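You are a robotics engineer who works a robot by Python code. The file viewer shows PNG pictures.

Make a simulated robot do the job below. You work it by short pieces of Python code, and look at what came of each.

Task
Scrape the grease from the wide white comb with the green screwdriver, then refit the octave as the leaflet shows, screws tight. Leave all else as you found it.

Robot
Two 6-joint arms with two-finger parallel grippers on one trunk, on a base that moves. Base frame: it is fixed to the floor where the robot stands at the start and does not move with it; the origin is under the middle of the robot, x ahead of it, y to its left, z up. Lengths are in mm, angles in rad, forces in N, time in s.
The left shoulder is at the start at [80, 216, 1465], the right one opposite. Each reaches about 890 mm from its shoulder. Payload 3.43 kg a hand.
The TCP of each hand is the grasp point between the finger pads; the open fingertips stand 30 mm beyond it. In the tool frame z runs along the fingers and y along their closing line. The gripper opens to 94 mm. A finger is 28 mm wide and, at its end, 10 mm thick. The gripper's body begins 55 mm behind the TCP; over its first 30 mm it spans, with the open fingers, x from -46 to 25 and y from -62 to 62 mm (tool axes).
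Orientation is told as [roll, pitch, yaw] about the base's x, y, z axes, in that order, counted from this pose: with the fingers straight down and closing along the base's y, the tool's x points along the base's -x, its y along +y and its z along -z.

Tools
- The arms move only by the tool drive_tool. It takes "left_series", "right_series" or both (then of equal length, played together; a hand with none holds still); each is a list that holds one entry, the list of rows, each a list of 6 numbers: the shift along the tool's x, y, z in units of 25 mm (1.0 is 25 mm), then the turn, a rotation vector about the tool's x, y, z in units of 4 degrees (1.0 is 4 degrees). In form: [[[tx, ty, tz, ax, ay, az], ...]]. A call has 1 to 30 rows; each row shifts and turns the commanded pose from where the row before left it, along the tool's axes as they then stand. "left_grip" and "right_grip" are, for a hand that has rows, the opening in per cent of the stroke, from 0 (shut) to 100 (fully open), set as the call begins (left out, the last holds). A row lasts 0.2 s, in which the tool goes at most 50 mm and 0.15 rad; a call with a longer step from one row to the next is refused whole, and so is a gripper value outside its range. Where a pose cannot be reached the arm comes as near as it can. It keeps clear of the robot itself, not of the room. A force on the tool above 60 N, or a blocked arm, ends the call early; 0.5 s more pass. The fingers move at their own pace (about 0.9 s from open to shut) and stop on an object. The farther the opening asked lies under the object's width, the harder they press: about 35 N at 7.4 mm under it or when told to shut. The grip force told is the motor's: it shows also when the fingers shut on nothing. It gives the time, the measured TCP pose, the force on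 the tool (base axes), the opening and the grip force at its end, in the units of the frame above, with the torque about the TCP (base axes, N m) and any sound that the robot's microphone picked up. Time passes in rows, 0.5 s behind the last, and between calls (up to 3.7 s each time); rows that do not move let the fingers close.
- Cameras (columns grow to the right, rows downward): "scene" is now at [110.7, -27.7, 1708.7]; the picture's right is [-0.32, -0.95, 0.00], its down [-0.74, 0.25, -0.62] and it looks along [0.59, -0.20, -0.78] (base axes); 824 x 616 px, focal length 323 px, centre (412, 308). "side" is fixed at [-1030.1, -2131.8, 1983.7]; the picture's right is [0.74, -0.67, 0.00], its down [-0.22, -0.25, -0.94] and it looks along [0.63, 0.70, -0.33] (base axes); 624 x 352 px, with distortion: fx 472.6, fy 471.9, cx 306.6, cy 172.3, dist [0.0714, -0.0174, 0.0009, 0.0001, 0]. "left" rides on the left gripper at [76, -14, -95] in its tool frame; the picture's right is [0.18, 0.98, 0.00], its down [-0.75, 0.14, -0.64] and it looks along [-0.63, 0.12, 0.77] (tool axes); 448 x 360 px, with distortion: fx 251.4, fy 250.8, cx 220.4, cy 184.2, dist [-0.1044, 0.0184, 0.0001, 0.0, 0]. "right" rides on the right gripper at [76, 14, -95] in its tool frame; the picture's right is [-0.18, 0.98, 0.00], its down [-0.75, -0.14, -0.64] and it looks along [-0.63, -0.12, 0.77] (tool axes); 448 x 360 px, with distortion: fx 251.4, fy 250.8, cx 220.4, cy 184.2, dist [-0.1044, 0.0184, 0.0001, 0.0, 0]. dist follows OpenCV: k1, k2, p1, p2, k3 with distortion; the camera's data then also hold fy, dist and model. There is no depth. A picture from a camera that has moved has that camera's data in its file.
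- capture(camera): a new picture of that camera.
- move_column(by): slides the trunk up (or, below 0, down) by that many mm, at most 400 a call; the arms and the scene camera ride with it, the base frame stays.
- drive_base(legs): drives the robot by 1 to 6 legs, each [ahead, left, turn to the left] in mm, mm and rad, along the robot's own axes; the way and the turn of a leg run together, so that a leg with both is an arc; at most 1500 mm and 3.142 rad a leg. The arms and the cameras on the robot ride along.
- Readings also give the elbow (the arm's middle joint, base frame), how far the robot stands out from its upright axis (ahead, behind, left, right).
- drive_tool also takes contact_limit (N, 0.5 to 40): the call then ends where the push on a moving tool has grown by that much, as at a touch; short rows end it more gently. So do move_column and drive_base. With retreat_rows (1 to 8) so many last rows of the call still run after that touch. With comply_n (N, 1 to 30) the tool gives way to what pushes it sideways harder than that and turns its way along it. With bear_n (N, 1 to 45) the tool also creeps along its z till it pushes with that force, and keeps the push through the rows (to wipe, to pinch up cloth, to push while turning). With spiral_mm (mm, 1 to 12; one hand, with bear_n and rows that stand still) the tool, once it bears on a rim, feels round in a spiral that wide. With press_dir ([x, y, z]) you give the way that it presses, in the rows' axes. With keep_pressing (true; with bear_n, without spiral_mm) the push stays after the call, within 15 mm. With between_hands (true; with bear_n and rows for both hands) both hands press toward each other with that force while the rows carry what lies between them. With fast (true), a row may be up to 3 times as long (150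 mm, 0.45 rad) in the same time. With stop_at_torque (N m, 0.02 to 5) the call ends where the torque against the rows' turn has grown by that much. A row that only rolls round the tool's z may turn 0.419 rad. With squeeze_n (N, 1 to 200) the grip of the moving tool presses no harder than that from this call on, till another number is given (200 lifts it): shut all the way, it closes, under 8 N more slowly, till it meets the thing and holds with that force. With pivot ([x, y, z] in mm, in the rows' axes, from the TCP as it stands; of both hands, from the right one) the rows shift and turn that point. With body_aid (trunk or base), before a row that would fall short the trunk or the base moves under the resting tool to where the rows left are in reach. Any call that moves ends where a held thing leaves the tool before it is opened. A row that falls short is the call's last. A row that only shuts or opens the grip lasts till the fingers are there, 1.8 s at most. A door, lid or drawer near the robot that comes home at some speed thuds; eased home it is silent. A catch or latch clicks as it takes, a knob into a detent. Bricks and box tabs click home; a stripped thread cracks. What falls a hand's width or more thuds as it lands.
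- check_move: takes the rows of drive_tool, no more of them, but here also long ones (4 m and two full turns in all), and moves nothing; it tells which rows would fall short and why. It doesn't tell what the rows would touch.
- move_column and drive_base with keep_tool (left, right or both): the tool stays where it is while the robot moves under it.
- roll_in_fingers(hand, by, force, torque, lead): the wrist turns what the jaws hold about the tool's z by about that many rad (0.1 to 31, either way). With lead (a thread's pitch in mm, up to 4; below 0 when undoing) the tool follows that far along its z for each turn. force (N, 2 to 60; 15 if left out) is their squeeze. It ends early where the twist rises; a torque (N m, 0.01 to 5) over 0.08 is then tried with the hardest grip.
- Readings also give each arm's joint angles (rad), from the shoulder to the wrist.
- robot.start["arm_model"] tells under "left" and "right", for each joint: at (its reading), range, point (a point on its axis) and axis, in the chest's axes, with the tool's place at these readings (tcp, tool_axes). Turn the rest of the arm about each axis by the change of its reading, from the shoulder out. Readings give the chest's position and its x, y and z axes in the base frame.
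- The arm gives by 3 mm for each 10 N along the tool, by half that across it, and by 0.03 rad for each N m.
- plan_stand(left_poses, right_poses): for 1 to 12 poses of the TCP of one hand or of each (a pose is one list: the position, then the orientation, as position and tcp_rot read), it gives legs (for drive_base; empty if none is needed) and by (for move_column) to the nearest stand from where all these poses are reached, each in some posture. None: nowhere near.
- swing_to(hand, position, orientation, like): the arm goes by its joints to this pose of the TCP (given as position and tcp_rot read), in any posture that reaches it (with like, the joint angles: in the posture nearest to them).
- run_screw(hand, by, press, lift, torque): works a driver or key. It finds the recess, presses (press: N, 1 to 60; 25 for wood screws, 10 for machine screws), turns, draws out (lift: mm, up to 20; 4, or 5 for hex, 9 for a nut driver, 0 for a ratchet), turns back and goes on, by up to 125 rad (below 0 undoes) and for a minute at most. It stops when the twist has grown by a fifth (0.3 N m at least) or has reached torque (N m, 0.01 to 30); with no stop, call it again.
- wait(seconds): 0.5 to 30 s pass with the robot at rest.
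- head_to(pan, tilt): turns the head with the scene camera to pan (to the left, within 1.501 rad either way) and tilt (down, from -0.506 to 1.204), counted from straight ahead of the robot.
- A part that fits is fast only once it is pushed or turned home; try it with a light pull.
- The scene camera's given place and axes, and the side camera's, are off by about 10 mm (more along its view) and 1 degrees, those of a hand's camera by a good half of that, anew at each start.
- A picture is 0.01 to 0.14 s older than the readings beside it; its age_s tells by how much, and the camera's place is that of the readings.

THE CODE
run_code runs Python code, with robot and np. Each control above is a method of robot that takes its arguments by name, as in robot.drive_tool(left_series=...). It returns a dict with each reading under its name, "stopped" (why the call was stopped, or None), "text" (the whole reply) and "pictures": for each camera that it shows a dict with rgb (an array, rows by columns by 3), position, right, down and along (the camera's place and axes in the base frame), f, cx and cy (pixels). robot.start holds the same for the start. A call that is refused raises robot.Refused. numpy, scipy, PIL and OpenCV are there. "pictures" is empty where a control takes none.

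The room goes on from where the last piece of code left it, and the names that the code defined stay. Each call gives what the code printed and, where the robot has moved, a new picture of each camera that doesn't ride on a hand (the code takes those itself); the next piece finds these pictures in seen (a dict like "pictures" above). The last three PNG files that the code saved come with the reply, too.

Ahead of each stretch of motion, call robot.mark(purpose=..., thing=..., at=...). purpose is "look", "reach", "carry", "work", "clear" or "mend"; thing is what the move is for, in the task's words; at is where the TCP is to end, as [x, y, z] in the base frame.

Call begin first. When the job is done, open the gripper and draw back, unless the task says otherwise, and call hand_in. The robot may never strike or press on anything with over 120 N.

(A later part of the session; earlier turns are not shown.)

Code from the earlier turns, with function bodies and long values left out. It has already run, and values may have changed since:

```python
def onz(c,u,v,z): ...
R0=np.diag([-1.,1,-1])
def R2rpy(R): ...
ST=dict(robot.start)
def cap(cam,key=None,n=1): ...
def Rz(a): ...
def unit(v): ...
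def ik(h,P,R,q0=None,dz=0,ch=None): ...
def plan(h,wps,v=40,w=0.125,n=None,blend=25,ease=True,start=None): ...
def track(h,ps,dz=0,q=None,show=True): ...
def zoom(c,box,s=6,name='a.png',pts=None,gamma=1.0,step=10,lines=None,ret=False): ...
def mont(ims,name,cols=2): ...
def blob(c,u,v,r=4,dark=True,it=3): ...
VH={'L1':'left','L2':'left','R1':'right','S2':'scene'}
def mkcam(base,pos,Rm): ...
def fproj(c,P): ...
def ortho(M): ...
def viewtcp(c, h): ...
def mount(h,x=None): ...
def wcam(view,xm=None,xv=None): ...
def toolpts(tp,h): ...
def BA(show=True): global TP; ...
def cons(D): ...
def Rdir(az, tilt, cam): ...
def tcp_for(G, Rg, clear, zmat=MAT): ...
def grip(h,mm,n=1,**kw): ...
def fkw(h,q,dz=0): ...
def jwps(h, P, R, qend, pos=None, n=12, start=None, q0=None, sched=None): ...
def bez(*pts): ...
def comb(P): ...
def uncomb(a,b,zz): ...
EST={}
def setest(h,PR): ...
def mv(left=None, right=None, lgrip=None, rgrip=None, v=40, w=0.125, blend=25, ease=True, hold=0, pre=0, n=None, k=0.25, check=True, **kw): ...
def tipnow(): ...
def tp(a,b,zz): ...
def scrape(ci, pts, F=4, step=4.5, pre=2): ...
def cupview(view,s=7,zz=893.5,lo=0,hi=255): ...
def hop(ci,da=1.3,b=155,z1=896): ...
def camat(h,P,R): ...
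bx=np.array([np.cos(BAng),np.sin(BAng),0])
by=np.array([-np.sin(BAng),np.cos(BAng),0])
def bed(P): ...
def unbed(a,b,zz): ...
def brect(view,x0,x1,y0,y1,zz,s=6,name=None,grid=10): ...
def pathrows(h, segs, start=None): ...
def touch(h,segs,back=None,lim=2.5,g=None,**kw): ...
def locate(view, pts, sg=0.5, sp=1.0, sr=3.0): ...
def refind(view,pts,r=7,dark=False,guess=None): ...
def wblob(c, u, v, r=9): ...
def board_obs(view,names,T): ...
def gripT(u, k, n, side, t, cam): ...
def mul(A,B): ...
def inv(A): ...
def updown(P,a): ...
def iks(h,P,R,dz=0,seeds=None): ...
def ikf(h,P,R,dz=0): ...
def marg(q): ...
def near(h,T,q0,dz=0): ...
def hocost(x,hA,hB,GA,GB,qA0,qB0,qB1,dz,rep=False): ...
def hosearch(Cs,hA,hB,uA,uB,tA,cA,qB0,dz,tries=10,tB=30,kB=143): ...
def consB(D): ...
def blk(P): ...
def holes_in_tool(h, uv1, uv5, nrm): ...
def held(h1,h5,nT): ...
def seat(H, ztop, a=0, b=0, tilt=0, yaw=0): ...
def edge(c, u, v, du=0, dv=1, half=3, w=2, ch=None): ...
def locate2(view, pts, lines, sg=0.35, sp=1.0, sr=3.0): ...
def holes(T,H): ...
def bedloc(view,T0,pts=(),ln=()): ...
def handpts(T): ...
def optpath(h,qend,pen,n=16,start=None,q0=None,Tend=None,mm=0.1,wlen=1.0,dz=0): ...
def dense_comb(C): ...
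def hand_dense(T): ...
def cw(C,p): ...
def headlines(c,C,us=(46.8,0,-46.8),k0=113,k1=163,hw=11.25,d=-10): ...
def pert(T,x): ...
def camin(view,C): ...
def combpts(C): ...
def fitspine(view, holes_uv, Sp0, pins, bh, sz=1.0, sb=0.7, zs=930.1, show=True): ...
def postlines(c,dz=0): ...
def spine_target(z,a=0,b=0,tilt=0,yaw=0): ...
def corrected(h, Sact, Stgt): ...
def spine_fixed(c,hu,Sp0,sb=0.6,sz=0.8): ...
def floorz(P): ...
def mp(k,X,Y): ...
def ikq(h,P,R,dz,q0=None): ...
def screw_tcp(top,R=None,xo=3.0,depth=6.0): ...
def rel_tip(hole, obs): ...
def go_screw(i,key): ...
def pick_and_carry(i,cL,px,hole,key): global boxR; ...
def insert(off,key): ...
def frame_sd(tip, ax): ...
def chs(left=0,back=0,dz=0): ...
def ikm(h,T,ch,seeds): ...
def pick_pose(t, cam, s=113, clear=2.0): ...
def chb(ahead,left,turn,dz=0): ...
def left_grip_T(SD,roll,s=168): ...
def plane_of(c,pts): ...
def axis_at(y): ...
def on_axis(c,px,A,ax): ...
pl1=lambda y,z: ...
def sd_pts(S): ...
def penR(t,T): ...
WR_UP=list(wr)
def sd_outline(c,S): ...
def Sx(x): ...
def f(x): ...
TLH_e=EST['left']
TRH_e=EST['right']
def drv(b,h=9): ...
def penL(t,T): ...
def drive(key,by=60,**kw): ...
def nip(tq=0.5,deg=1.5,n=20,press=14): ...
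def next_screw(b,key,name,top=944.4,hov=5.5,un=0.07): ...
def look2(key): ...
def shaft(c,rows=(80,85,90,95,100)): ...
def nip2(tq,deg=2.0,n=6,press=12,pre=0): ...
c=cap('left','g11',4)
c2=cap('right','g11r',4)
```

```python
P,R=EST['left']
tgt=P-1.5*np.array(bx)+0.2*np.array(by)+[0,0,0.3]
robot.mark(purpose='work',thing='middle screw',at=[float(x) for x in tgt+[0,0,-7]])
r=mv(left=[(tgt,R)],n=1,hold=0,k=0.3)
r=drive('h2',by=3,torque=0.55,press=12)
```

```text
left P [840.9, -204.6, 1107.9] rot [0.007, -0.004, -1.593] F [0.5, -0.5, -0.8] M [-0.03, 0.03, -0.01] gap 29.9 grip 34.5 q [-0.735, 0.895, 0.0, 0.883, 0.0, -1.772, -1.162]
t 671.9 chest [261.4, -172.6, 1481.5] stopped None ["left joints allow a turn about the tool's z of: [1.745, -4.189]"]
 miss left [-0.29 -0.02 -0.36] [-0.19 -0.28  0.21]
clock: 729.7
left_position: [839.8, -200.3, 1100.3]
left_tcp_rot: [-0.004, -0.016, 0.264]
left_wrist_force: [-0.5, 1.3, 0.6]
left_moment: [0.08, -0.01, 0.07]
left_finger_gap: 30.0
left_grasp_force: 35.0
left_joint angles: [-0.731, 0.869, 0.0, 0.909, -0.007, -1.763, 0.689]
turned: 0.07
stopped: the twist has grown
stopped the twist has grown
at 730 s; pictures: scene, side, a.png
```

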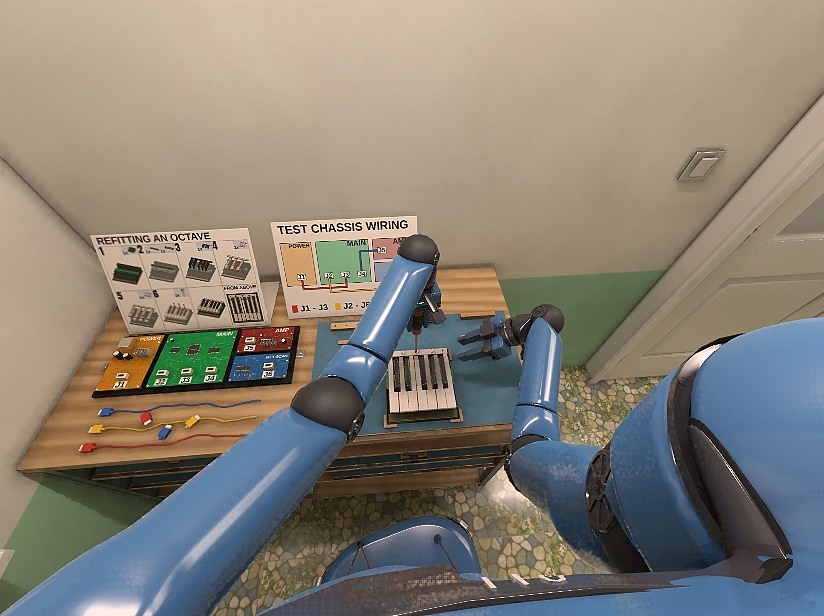

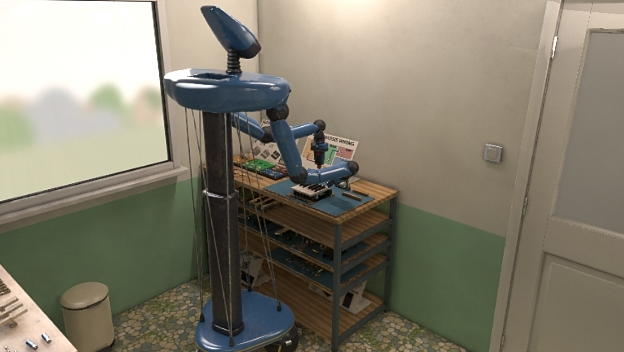

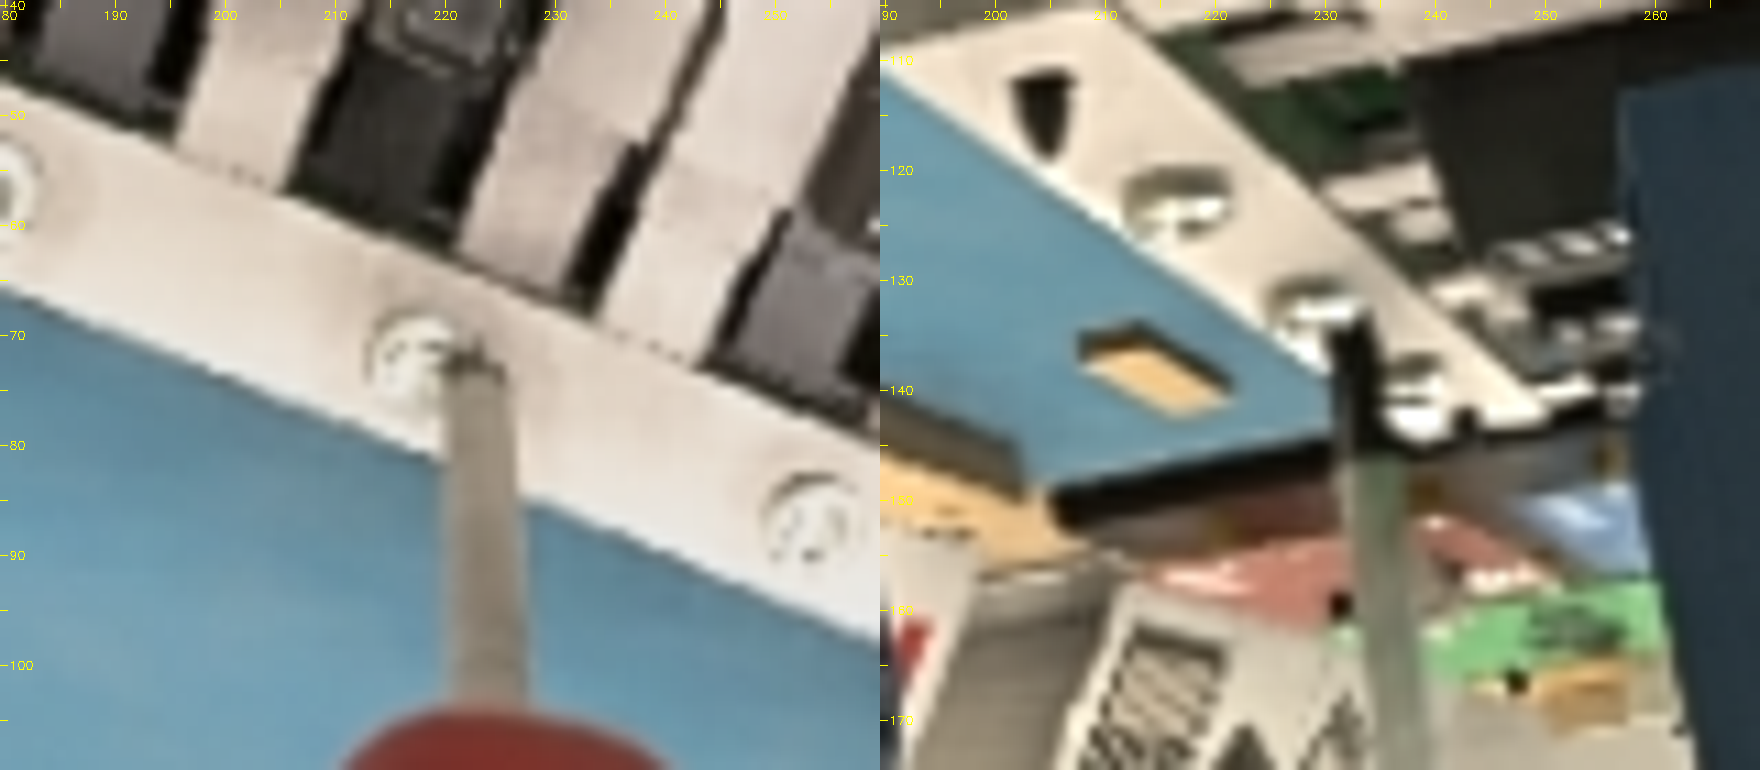

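```python
TIPL=np.array([1.9,0.0,161.5])
cL=wcam('h2');T=cL['T'];P,R=T;print('tip',bed(cw(T,TIPL)[0]),fproj(cL,cw(T,TIPL)))
H2=onz(cL,217.3,72.0,939.6);print('head',bed(H2))
for k,uv in(('h1',(220.2,72.6)),('g11',(222,72.0)),('g7',(222.2,72.0)),('m9',(221.8,73.0))): 
    c_=wcam(k);print(k,bed(onz(c_,*uv,939.6)),bed(cw(c_['T'],TIPL)[0]))
setest('left',T)
Rn=Rz(0.91)@R0
tgt=np.array([H2[0],H2[1],941.4+4.5])-Rn@TIPL
robot.mark(purpose='mend',thing='red screwdriver over the middle screw',at=[float(x) for x in tgt])
r=mv(left=[(P+[0,0.5,7],Rz(0.06)@R),(tgt+[0,0,1],Rz(-0.1)@Rn),(tgt,Rn)],v=6,w=0.14,blend=3,hold=2,k=0.4)
def look3(key):
    c=cap('left',key,6);VH[key]='left';cL=wcam(key);c2=cap('right',key+'r',4);VH[key+'r']='right'
    tip=cw(cL['T'],TIPL)[0];print('tip',bed(tip));under=np.array([tip[0],tip[1],939.6])
    ring=[under+4.65*np.array([np.cos(t),np.sin(t),0]) for t in np.arange(0,6.28,0.785)]
    print('under',fproj(cL,[under]))
    mont([zoom(c,(202,55,242,95),22,ret=True,step=5,pts=fproj(cL,ring)),zoom(c2,(205,115,250,160),19,ret=True,step=5)],'a.png');return cL
cL=look3('h3')
```

```text
tip [ -1.16   3.97 938.72] [[222.24  72.26]]
head [  0.2   -0.77 939.6 ]
h1 [  0.08  -0.35 939.6 ] [  1.81   1.85 945.55]
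g11 [  0.15 -40.63 939.6 ] [  0.42 -41.1  938.82]
g7 [  0.27 -40.63 939.6 ] [  0.57 -40.67 939.48]
m9 [ -0.92  -1.13 939.6 ] [ -0.33  -0.94 938.55]
left P [844.7, -204.1, 1106.6] rot [0.004, 0.001, 0.908] F [-0.3, -0.4, -1.2] M [0.01, -0.01, 0.01] gap 29.7 grip 35.0 q [-0.733, 0.916, 0.0, 0.838, -0.002, -1.756, 1.339]
t 731.6 chest [261.4, -172.6, 1481.5] stopped None ['left_mean force: [0.2, 0.24, -0.48]', 'right_mean force: [0.0, 0.24, -0.28]', "left joints allow a turn about the tool's z of: [4.363, -1.571]"]
 miss left [ 1.24  0.02 -0.8 ] [ 0.1   0.22 -0.11]
tip [  0.5  -0.9 945.1]
under [[222.13  70.72]]
at 732 s; pictures: scene, side, a.png
```

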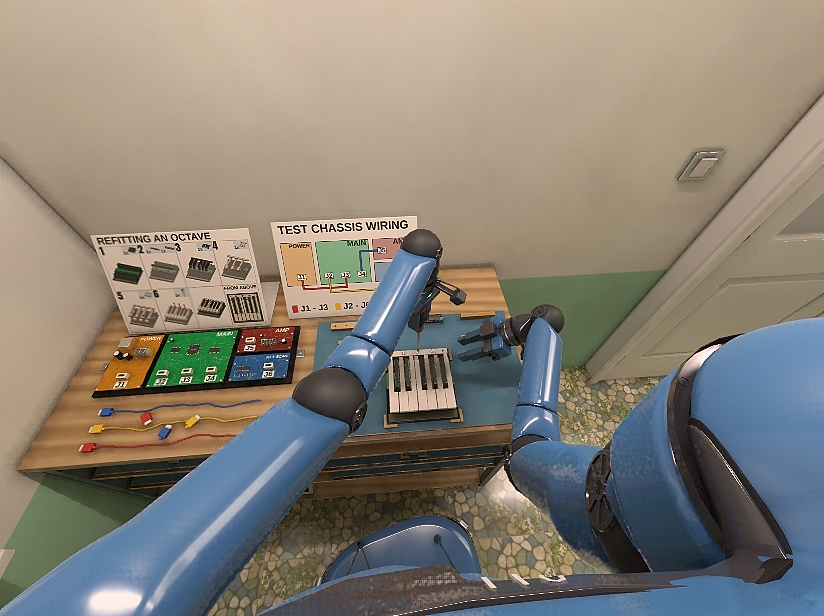

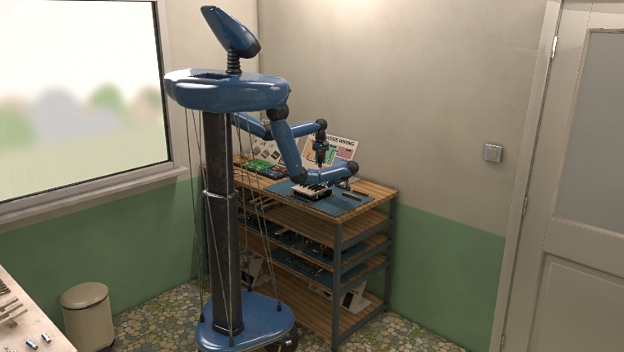

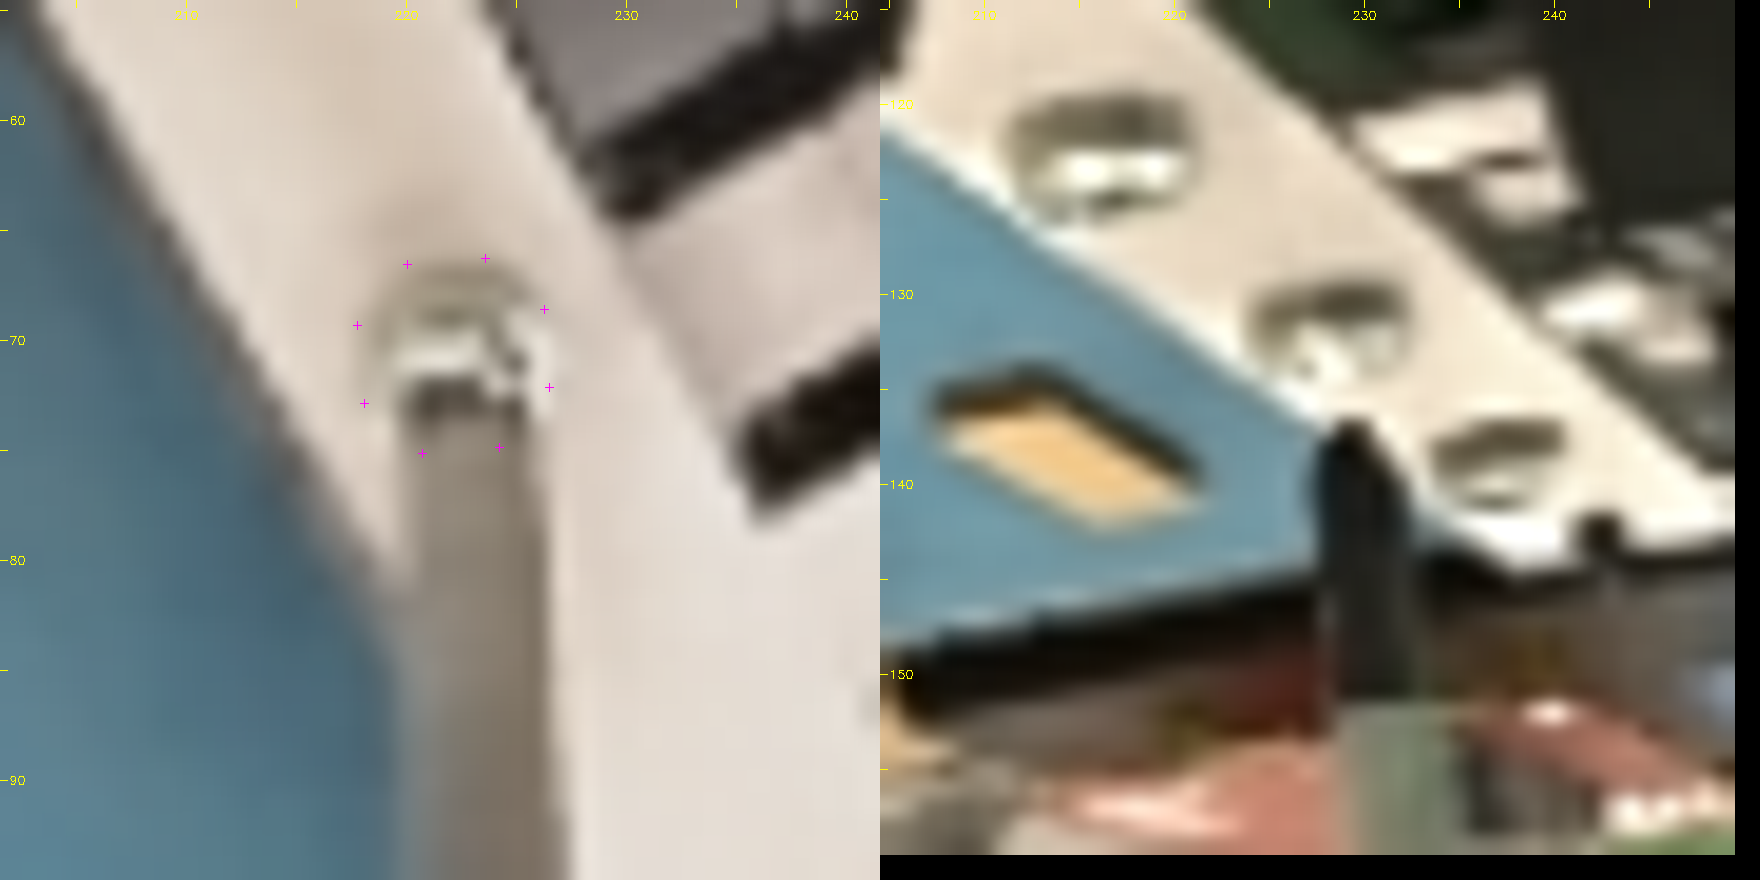

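```python
P,R=EST['left']
robot.mark(purpose='work',thing='middle screw',at=[float(x) for x in P+[0,0,-6.5]])
r=touch('left',[(P+[0,0,-9.5],R,2.0)],lim=5)
cL=look3('h4')
```

```text
left P [844.2, -203.5, 1102.9] rot [0.006, -0.003, 0.906] F [-0.1, 0.8, 0.9] M [0.11, 0.0, -0.01] gap 29.7 grip 35.4 q [-0.733, 0.918, 0.0, 0.815, -0.003, -1.74, 1.335]
t 733.3 chest [261.3, -172.5, 1481.4] stopped stopped in row 5 (left hand): the force on the tool changed by as much as was asked; the commanded pose now lies on the row's line, as far along as the tool got ["left joints allow a turn about the tool's z of: [4.363, -1.571]", "stopped in row 5 (left hand): the force on the tool changed by as much as was asked; the commanded pose now lies on the row's line, as far along as the tool got"]
 miss [0.24 0.61 5.32] [ 0.31  0.08 -0.18]
tip [  0.85   0.43 940.75]
under [[222.21  71.93]]
at 733 s; pictures: scene, side, a.png
```

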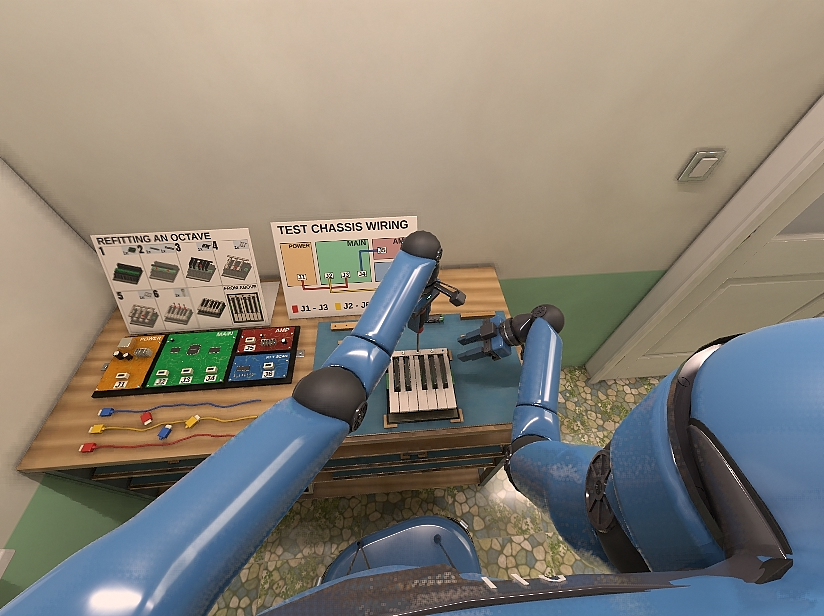

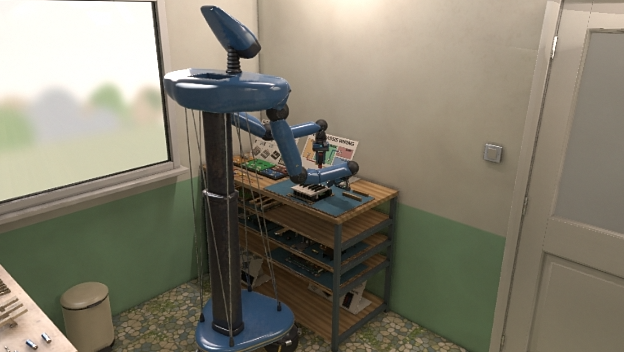

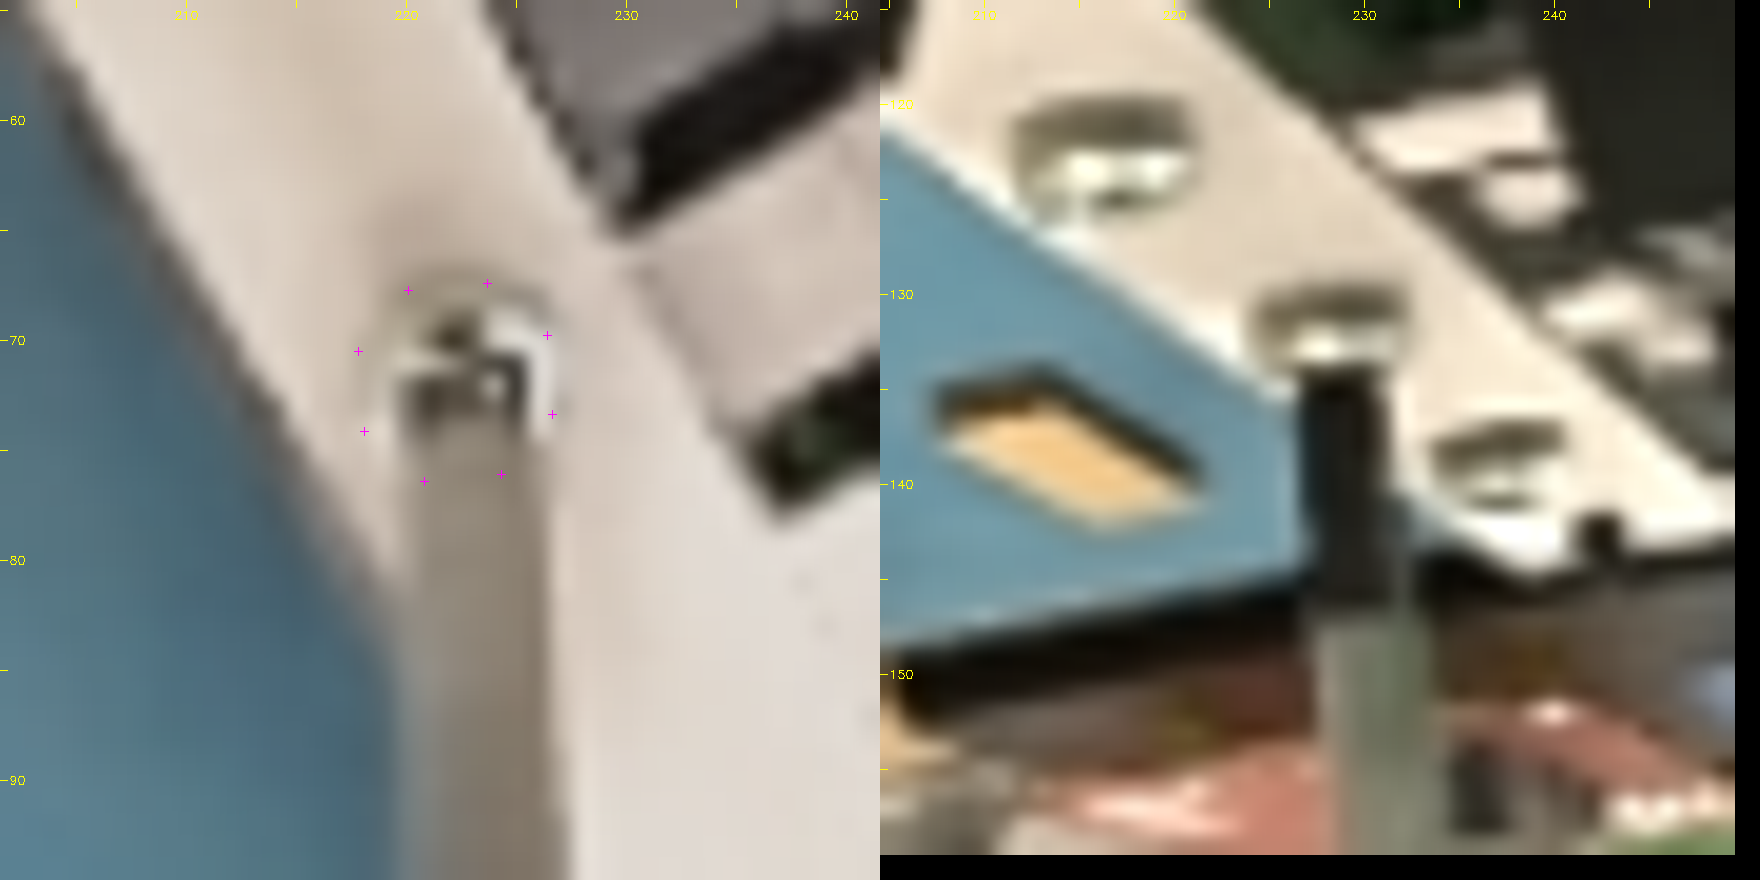

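```python
r=nip2(0.5,deg=2.0,n=12,press=9,pre=2)
cL=look3('h5')
```

```text
d 22.8 deg q6 0.937 P [843.9, -205.0, 1100.5] [0.001, -0.002, 0.506] F [-0.1, 0.9, 7.4] M [0.12, 0.01, 0.42] gap 29.7 None []
tip [  0.89  -0.47 939.13]
under [[222.24  72.4 ]]
at 736 s; pictures: scene, side, a.png
```

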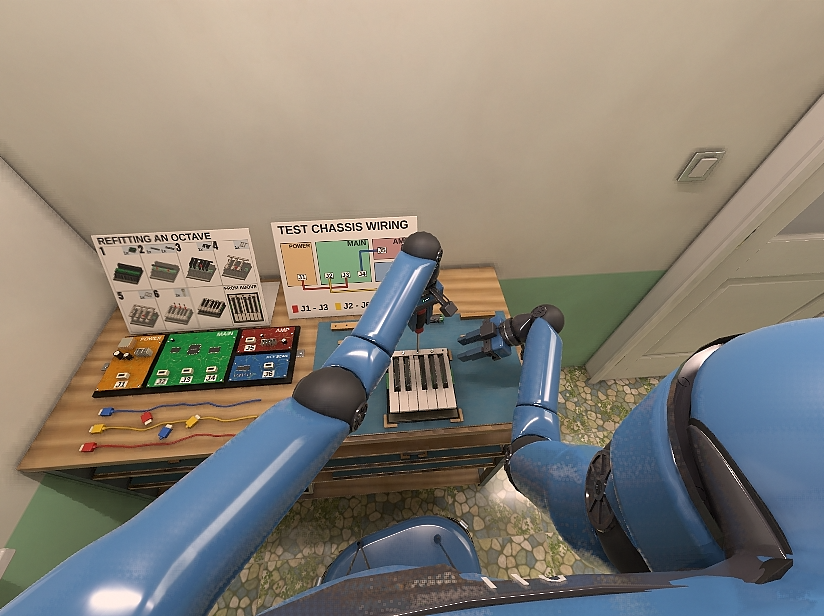

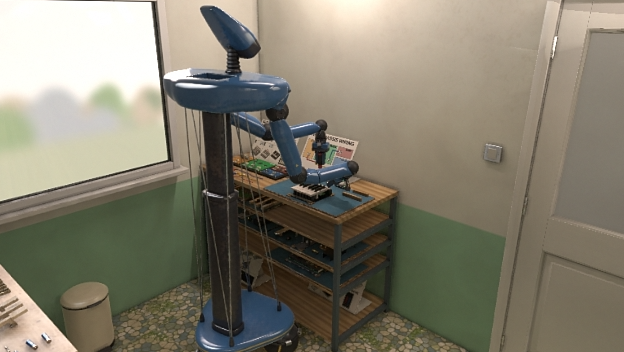

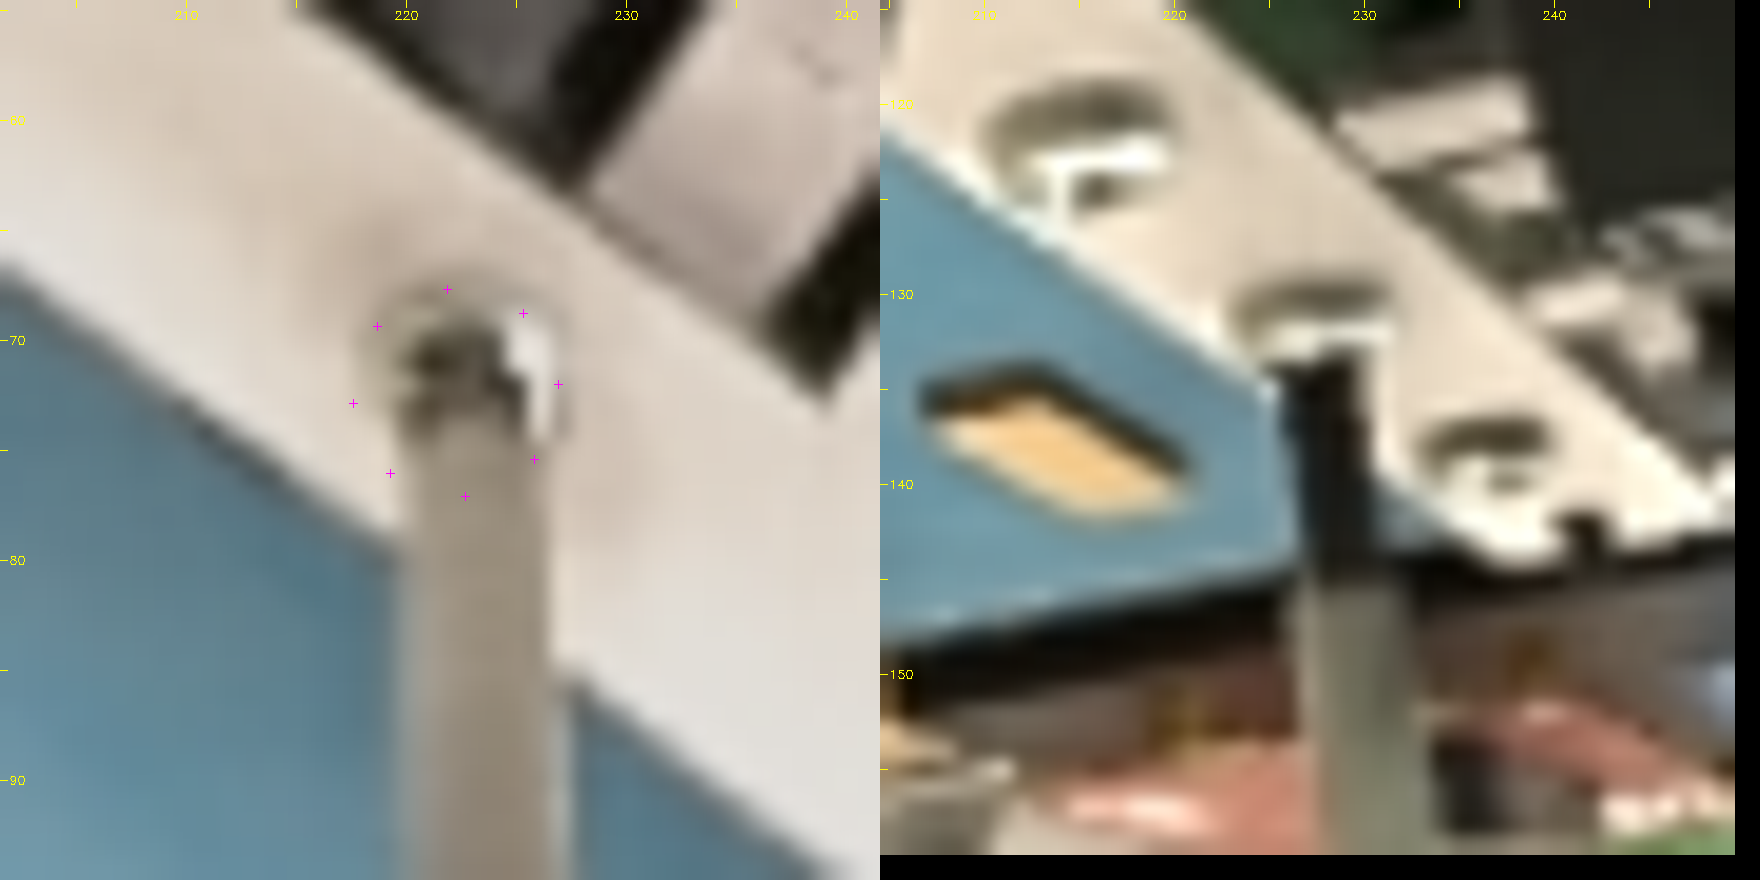

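```python
for i in range(3):
    m=max(ST['left_moment'][2],0)
    r=nip2(max(0.53-m,0.12),deg=2.0,n=12,press=11)
    if r['stopped'] or r['left_moment'][2]>0.5 or r['left_moment'][2]<0.33 or 'crack' in r['text']: break
cL=look3('h6')
```

```text
d 0.3 deg q6 0.932 P [844.1, -205.5, 1100.5] [0.003, -0.005, 0.501] F [-0.8, 0.3, 1.3] M [0.04, 0.05, 0.05] gap 30.1 stopped in row 2 (left hand): the torque grew by the amount asked; the commanded pose is now the measured one ['stopped in row 2 (left hand): the torque grew by the amount asked; the commanded pose is now the measured one']
tip [  1.42  -1.12 938.76]
under [[222.25  72.51]]
at 737 s; pictures: scene, side, a.png
```

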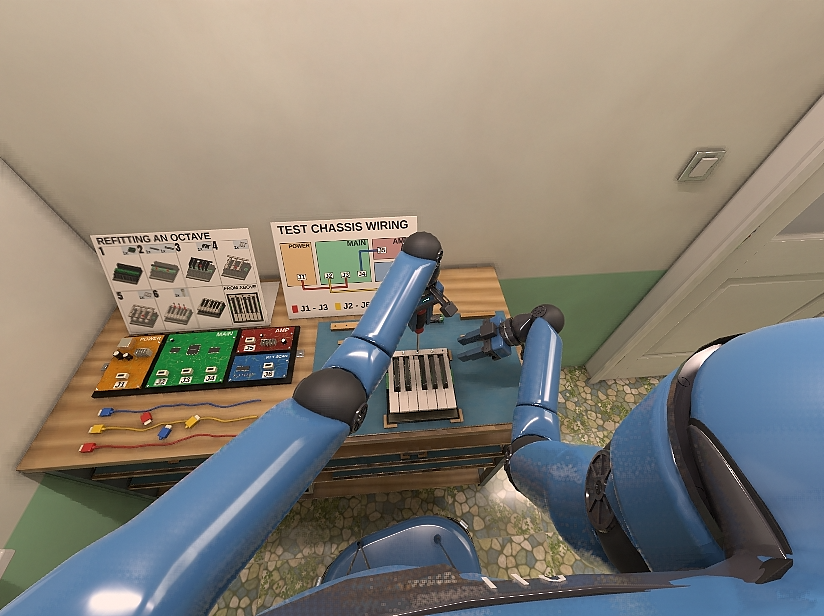

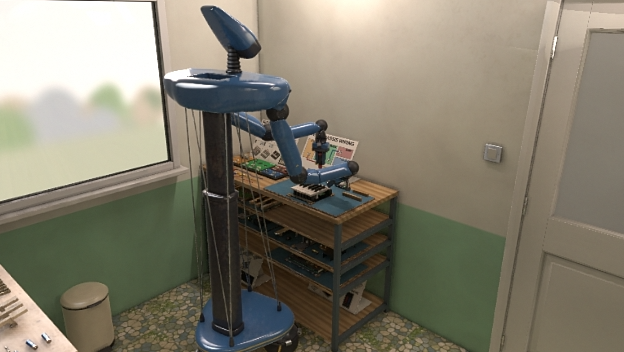

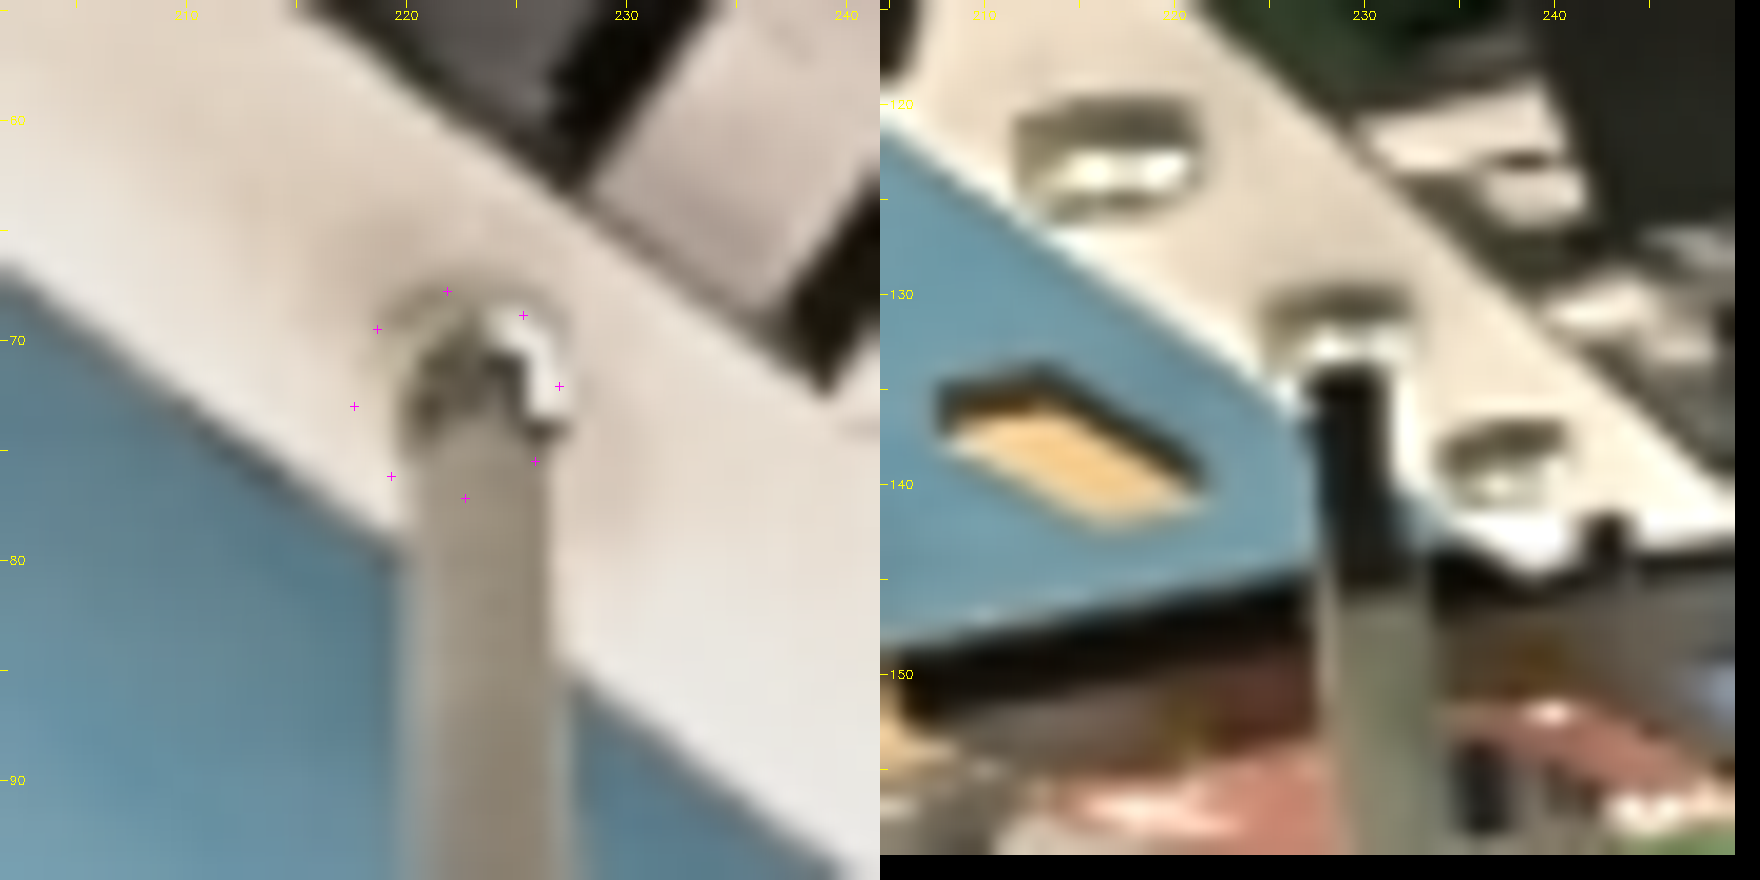

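```python
r=nip2(0.5,deg=1.0,n=15,press=12,pre=3)
cL=look3('h7')
```

```text
d 0.5 deg q6 0.923 P [845.1, -207.6, 1099.7] [0.009, -0.003, 0.49] F [-1.3, 1.1, 1.6] M [0.01, 0.14, 0.17] gap 30.1 stopped in row 7 (left hand): the torque grew by the amount asked; the commanded pose is now the measured one ['stopped in row 7 (left hand): the torque grew by the amount asked; the commanded pose is now the measured one']
tip [  1.21  -1.8  938.5 ]
under [[222.26  72.58]]
at 739 s; pictures: scene, side, a.png
```

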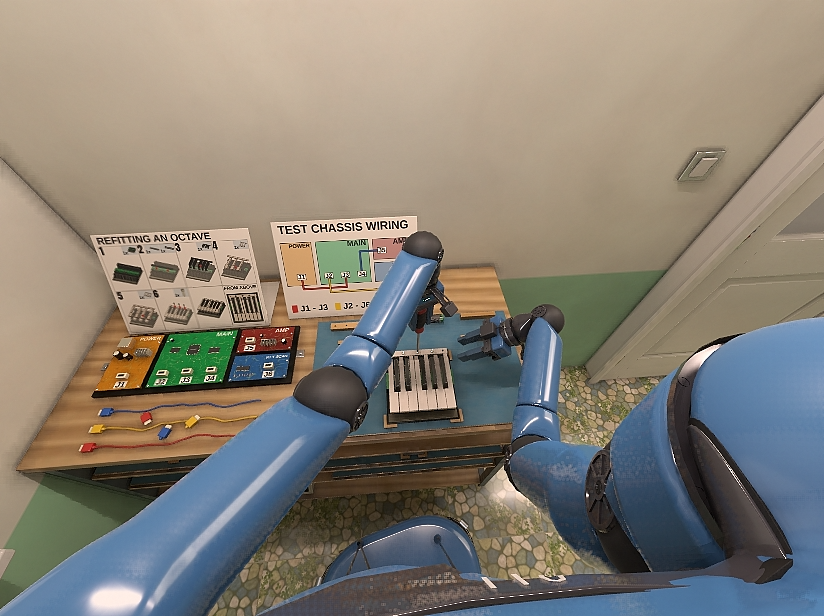

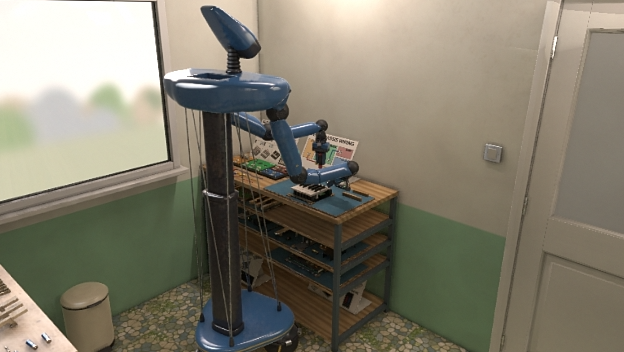

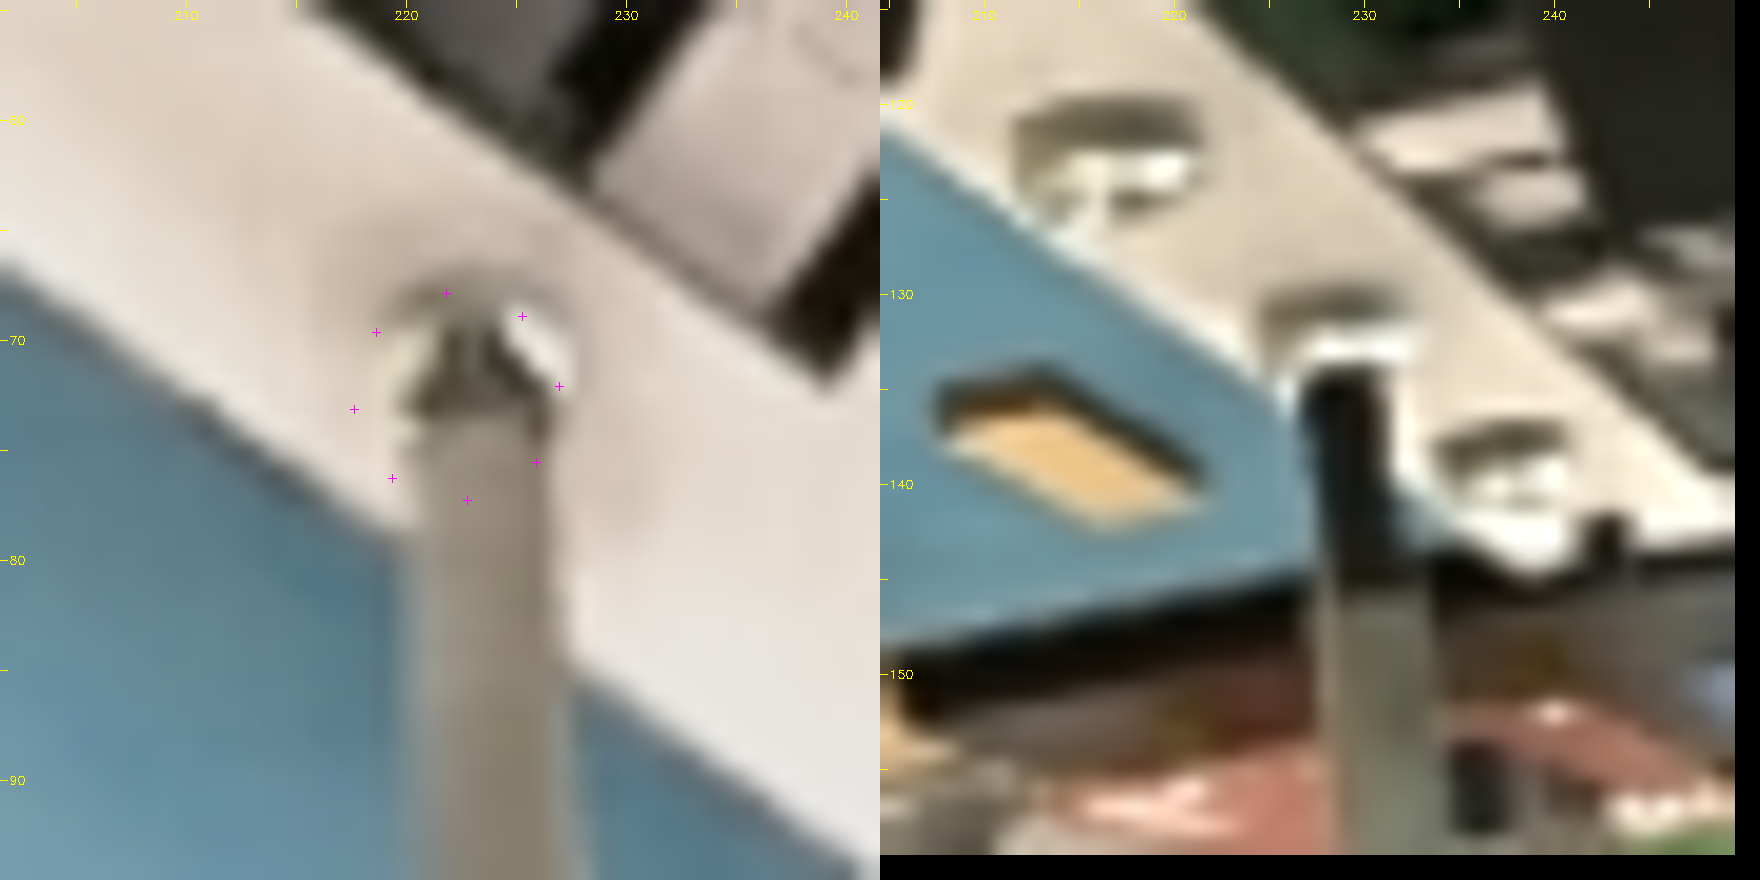

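```python
def show(n,T): print(n,np.round(T[0],1),np.round(R2rpy(T[1]),3))
for n in['TLH_e','TLH_m','TRH_e','TRH_m','TLW','TR_PICK','GL','GR','SDt','SDt1']:
    try: show(n,globals()[n])
    except Exception as e: print(n,globals()[n])
for w in WR_UP: show('WR',w)
print(len(WR_UP));print(EST['right'][0],R2rpy(EST['right'][1]))
```

```text
TLH_e [ 885.   -68.5 1050.5] [-0.88  0.15  0.39]
TLH_m [ 885.2  -69.4 1050.3] [-0.88  0.15  0.39]
TRH_e [ 899.3 -121.6 1035. ] [ 0.   -0.83  1.83]
TRH_m [ 900.  -122.4 1034.1] [ 0.01 -0.82  1.83]
TLW [ 862.3   17.1 1128.1] [-0.86 -0.13  0.15]
TR_PICK [922.3 -96.6 925.7] [ 0.   -0.21  1.71]
GL [  0.   0. 163.] [0.   0.   1.57]
GR [ 20.8  -0.5 108.6] [ 3.12 -1.44  0.03]
SDt [110.4  -0.9   6.3] [ 3.14 -1.44 -0.  ]
SDt1 [110.4  -0.5   6.5] [ 2.22 -1.33  0.93]
WR [921.5 -98.3 946.9] [ 0.02 -0.21  1.72]
WR [ 919.4 -100.9  965.9] [ 0.03 -0.22  1.73]
WR [ 916.9 -103.5  981. ] [ 0.04 -0.28  1.74]
WR [ 914.6 -105.8  992.7] [ 0.03 -0.35  1.75]
WR [ 912.5 -108.1 1002.2] [ 0.02 -0.44  1.76]
WR [ 910.2 -110.7 1010.4] [ 0.02 -0.53  1.77]
WR [ 907.5 -113.4 1017.4] [ 0.02 -0.6   1.79]
WR [ 904.4 -116.1 1023.5] [ 0.03 -0.68  1.8 ]
WR [ 901.5 -118.6 1029.2] [ 0.02 -0.75  1.81]
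WR [ 898.9 -121.3 1035.1] [ 0.   -0.83  1.83]
10
[ 825.7  -339.88  993.92] [ 0.   -0.84  1.46]
at 739 s; pictures: none, as the robot has not moved
```

```python
c=cap('left','_p');VH['_p']='left';T0=wcam('_p')['T'];setest('left',T0)
P,R=T0
L1=(P+[0,0.8,4],Rz(0.04)@R);L2=(P+[0,1,18],Rz(0.04)@R)
qL,e,m=ik('left',*TLH_e,np.array([-.257,.667,0,.89,.88,-1.39,.32]));print(qL,e,m)
def penL(t,T):
    tip=cw(T,TIPL)[0];a=bed(tip)[0];H=hand_dense(T)
    need=957-max(0,min(1,(a-20)/40))*14
    return [2*max(0,need-tip[2]),2*max(0,(H[:,0]-(1000+(H[:,2]-892)*0.577-35)).max()),2*max(0,tip[0]-945)]
TsL,QL=optpath('left',qL,penL,n=12,start=L2,Tend=TLH_e)
for T in TsL: print(np.round(T[0]),np.round(R2rpy(T[1]),2),'tip',np.round(cw(T,TIPL)[0]))
TRa=(TRH_e[0]-48*TRH_e[1][:,2],TRH_e[1])
qR,e,m=ik('right',*TRa,np.array([.143,.565,0,1.054,.827,-1.68,-1.60]));print(qR,e,m)
WRt=[(EST['right'][0]+[20,25,35],EST['right'][1]),(TRa[0]+[-8,-50,12],TRa[1]),TRa]
wpL=[L1,L2]+TsL
for nn in(16,):
    rl,pl=plan('left',wpL,40,0.125,nn,8,True,EST['left']);rr,pr=plan('right',WRt,40,0.125,nn,25,True,EST['right'])
    track('left',pl);track('right',pr)
    for A,B in zip(pl,pr):
        sdp=cw(A,[[1.9*s/161,0,s] for s in range(-40,165,10)]);HR=hand_dense(B);HL=hand_dense(A)
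        print(np.round(B[0]),'sd-right %.0f'%np.linalg.norm(sdp[:,None]-HR[None],axis=2).min(),'hands %.0f'%np.linalg.norm(HL[:,None]-HR[None],axis=2).min(),'tip',np.round(sdp[-1]),'rlow %.0f'%HR[:,2].min(),'sign %.0f'%((1000+(HR[:,2]-892)*0.577-HR[:,0]).min()))
    print(np.abs(np.array(rl)).max(0),np.abs(np.array(rr)).max(0))
```

```text
[-0.25  0.67  0.    0.9   0.88 -1.4   0.32] 8.451621852956348e-13 0.6093886880329284
[ 850. -195. 1118.] [-0.06  0.02  0.52] tip [ 850. -205.  957.]
[ 854. -183. 1117.] [-0.13  0.04  0.52] tip [ 856. -205.  957.]
[ 857. -172. 1115.] [-0.2   0.06  0.5 ] tip [ 863. -205.  957.]
[ 860. -161. 1110.] [-0.28  0.07  0.49] tip [ 870. -206.  955.]
[ 864. -149. 1103.] [-0.36  0.08  0.48] tip [ 877. -206.  953.]
[ 867. -138. 1096.] [-0.44  0.1   0.47] tip [ 884. -206.  951.]
[ 871. -126. 1089.] [-0.51  0.11  0.46] tip [ 890. -205.  949.]
[ 874. -114. 1082.] [-0.59  0.12  0.45] tip [ 896. -203.  948.]
[ 877. -103. 1074.] [-0.66  0.13  0.43] tip [ 901. -201.  948.]
[ 880.  -92. 1066.] [-0.73  0.14  0.41] tip [ 905. -198.  948.]
[ 882.  -80. 1058.] [-0.8   0.15  0.4 ] tip [ 910. -195.  948.]
[ 885.  -68. 1051.] [-0.88  0.15  0.39] tip [ 916. -190.  949.]
[ 0.2   0.58  0.    1.13  0.84 -1.79 -1.57] 1.4110462512009774e-12 0.22123480522097871
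left rows 16 ik err 0.0 margin 0.22 dq 0.07 q [-0.25  0.67  0.    0.9   0.88 -1.4   0.32]
right rows 16 ik err 0.0 margin 0.12 dq 0.05 q [ 0.2   0.58  0.    1.13  0.84 -1.79 -1.57]
[ 829. -335. 1000.] sd-right 112 hands 116 tip [ 843. -206.  945.] rlow 976 sign 188
[ 836. -327. 1012.] sd-right 105 hands 114 tip [ 847. -206.  958.] rlow 988 sign 188
[ 843. -318. 1023.] sd-right 99 hands 113 tip [ 853. -205.  959.] rlow 998 sign 188
[ 849. -307. 1031.] sd-right 93 hands 110 tip [ 858. -205.  959.] rlow 1007 sign 185
[ 856. -295. 1038.] sd-right 84 hands 103 tip [ 864. -205.  958.] rlow 1014 sign 180
[ 862. -282. 1044.] sd-right 75 hands 94 tip [ 870. -205.  956.] rlow 1020 sign 174
[ 869. -269. 1050.] sd-right 69 hands 84 tip [ 876. -206.  954.] rlow 1026 sign 168
[ 875. -256. 1056.] sd-right 64 hands 75 tip [ 882. -205.  953.] rlow 1032 sign 160
[ 882. -243. 1062.] sd-right 61 hands 66 tip [ 887. -205.  951.] rlow 1039 sign 152
[ 888. -231. 1068.] sd-right 60 hands 58 tip [ 892. -203.  950.] rlow 1045 sign 144
[ 894. -217. 1073.] sd-right 60 hands 52 tip [ 897. -201.  949.] rlow 1050 sign 136
[ 900. -203. 1076.] sd-right 59 hands 47 tip [ 902. -199.  949.] rlow 1053 sign 129
[ 903. -188. 1075.] sd-right 57 hands 43 tip [ 906. -197.  949.] rlow 1052 sign 124
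[ 906. -173. 1072.] sd-right 54 hands 39 tip [ 910. -194.  949.] rlow 1049 sign 119
[ 908. -161. 1069.] sd-right 51 hands 37 tip [ 914. -191.  950.] rlow 1046 sign 116
[ 908. -156. 1067.] sd-right 50 hands 37 tip [ 916. -189.  950.] rlow 1044 sign 114
[0.35 0.42 0.52 0.92 0.29 0.51] [0.58 0.34 0.5  0.46 0.02 0.42]
at 739 s; pictures: none, as the robot has not moved
```

```python
robot.mark(purpose='carry',thing='red screwdriver to the right hand',at=[float(x) for x in TLH_e[0]])
r=mv(left=wpL,right=WRt,rgrip=42,n=15,blend=10,hold=1,k=0.4)
cL_=cap('left','k1l',3);VH['k1l']='left';cR_=cap('right','k1',3);VH['k1']='right'
TLm=wcam('k1l')['T'];cR=wcam('k1')
def sd_from_left(TLm):
    tip=cw(TLm,TIPL)[0];b=cw(TLm,[0.3,0,0])[0];z=unit(b-tip);x=unit(np.cross(TLm[1][:,0],z));
    return (tip,np.c_[x,np.cross(z,x),z])
Sn=sd_from_left(TLm)
print('sd in right tool',cw(inv(cR['T']),[Sn[0]+Sn[1][:,2]*s for s in(0,110,160)]))
zoom(cR_,(0,0,448,360),4,pts=np.vstack(sd_outline(cR,Sn)))
```

```text
left P [886.7, -68.5, 1051.3] rot [-0.876, 0.143, 0.389] F [-0.2, 0.6, -0.9] M [0.03, 0.0, -0.01] gap 29.9 grip 34.5 q [-0.253, 0.675, 0.0, 0.881, 0.874, -1.391, 0.314]
right P [908.2, -155.6, 1067.8] rot [0.004, -0.829, 1.829] F [-0.1, 0.0, -0.4] M [0.04, 0.0, 0.04] gap 42.5 grip 0.1 q [0.206, 0.578, 0.0, 1.136, 0.84, -1.791, -1.574]
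t 742.5 chest [261.4, -174.0, 1481.8] stopped None ["left joints allow a turn about the tool's z of: [3.316, -2.618]", "right joints allow a turn about the tool's z of: [4.538, -1.396]"]
 miss left [ 1.67 -0.02  0.78] [ 0.29 -0.19 -0.04]
 miss right [-0.26  0.13  0.31] [0.01 0.02 0.07]
sd in right tool [[110.9   -1.76  54.81]
 [  2.05  -1.97  70.66]
 [-47.43  -2.07  77.86]]
at 743 s; pictures: scene, side, a.png
```

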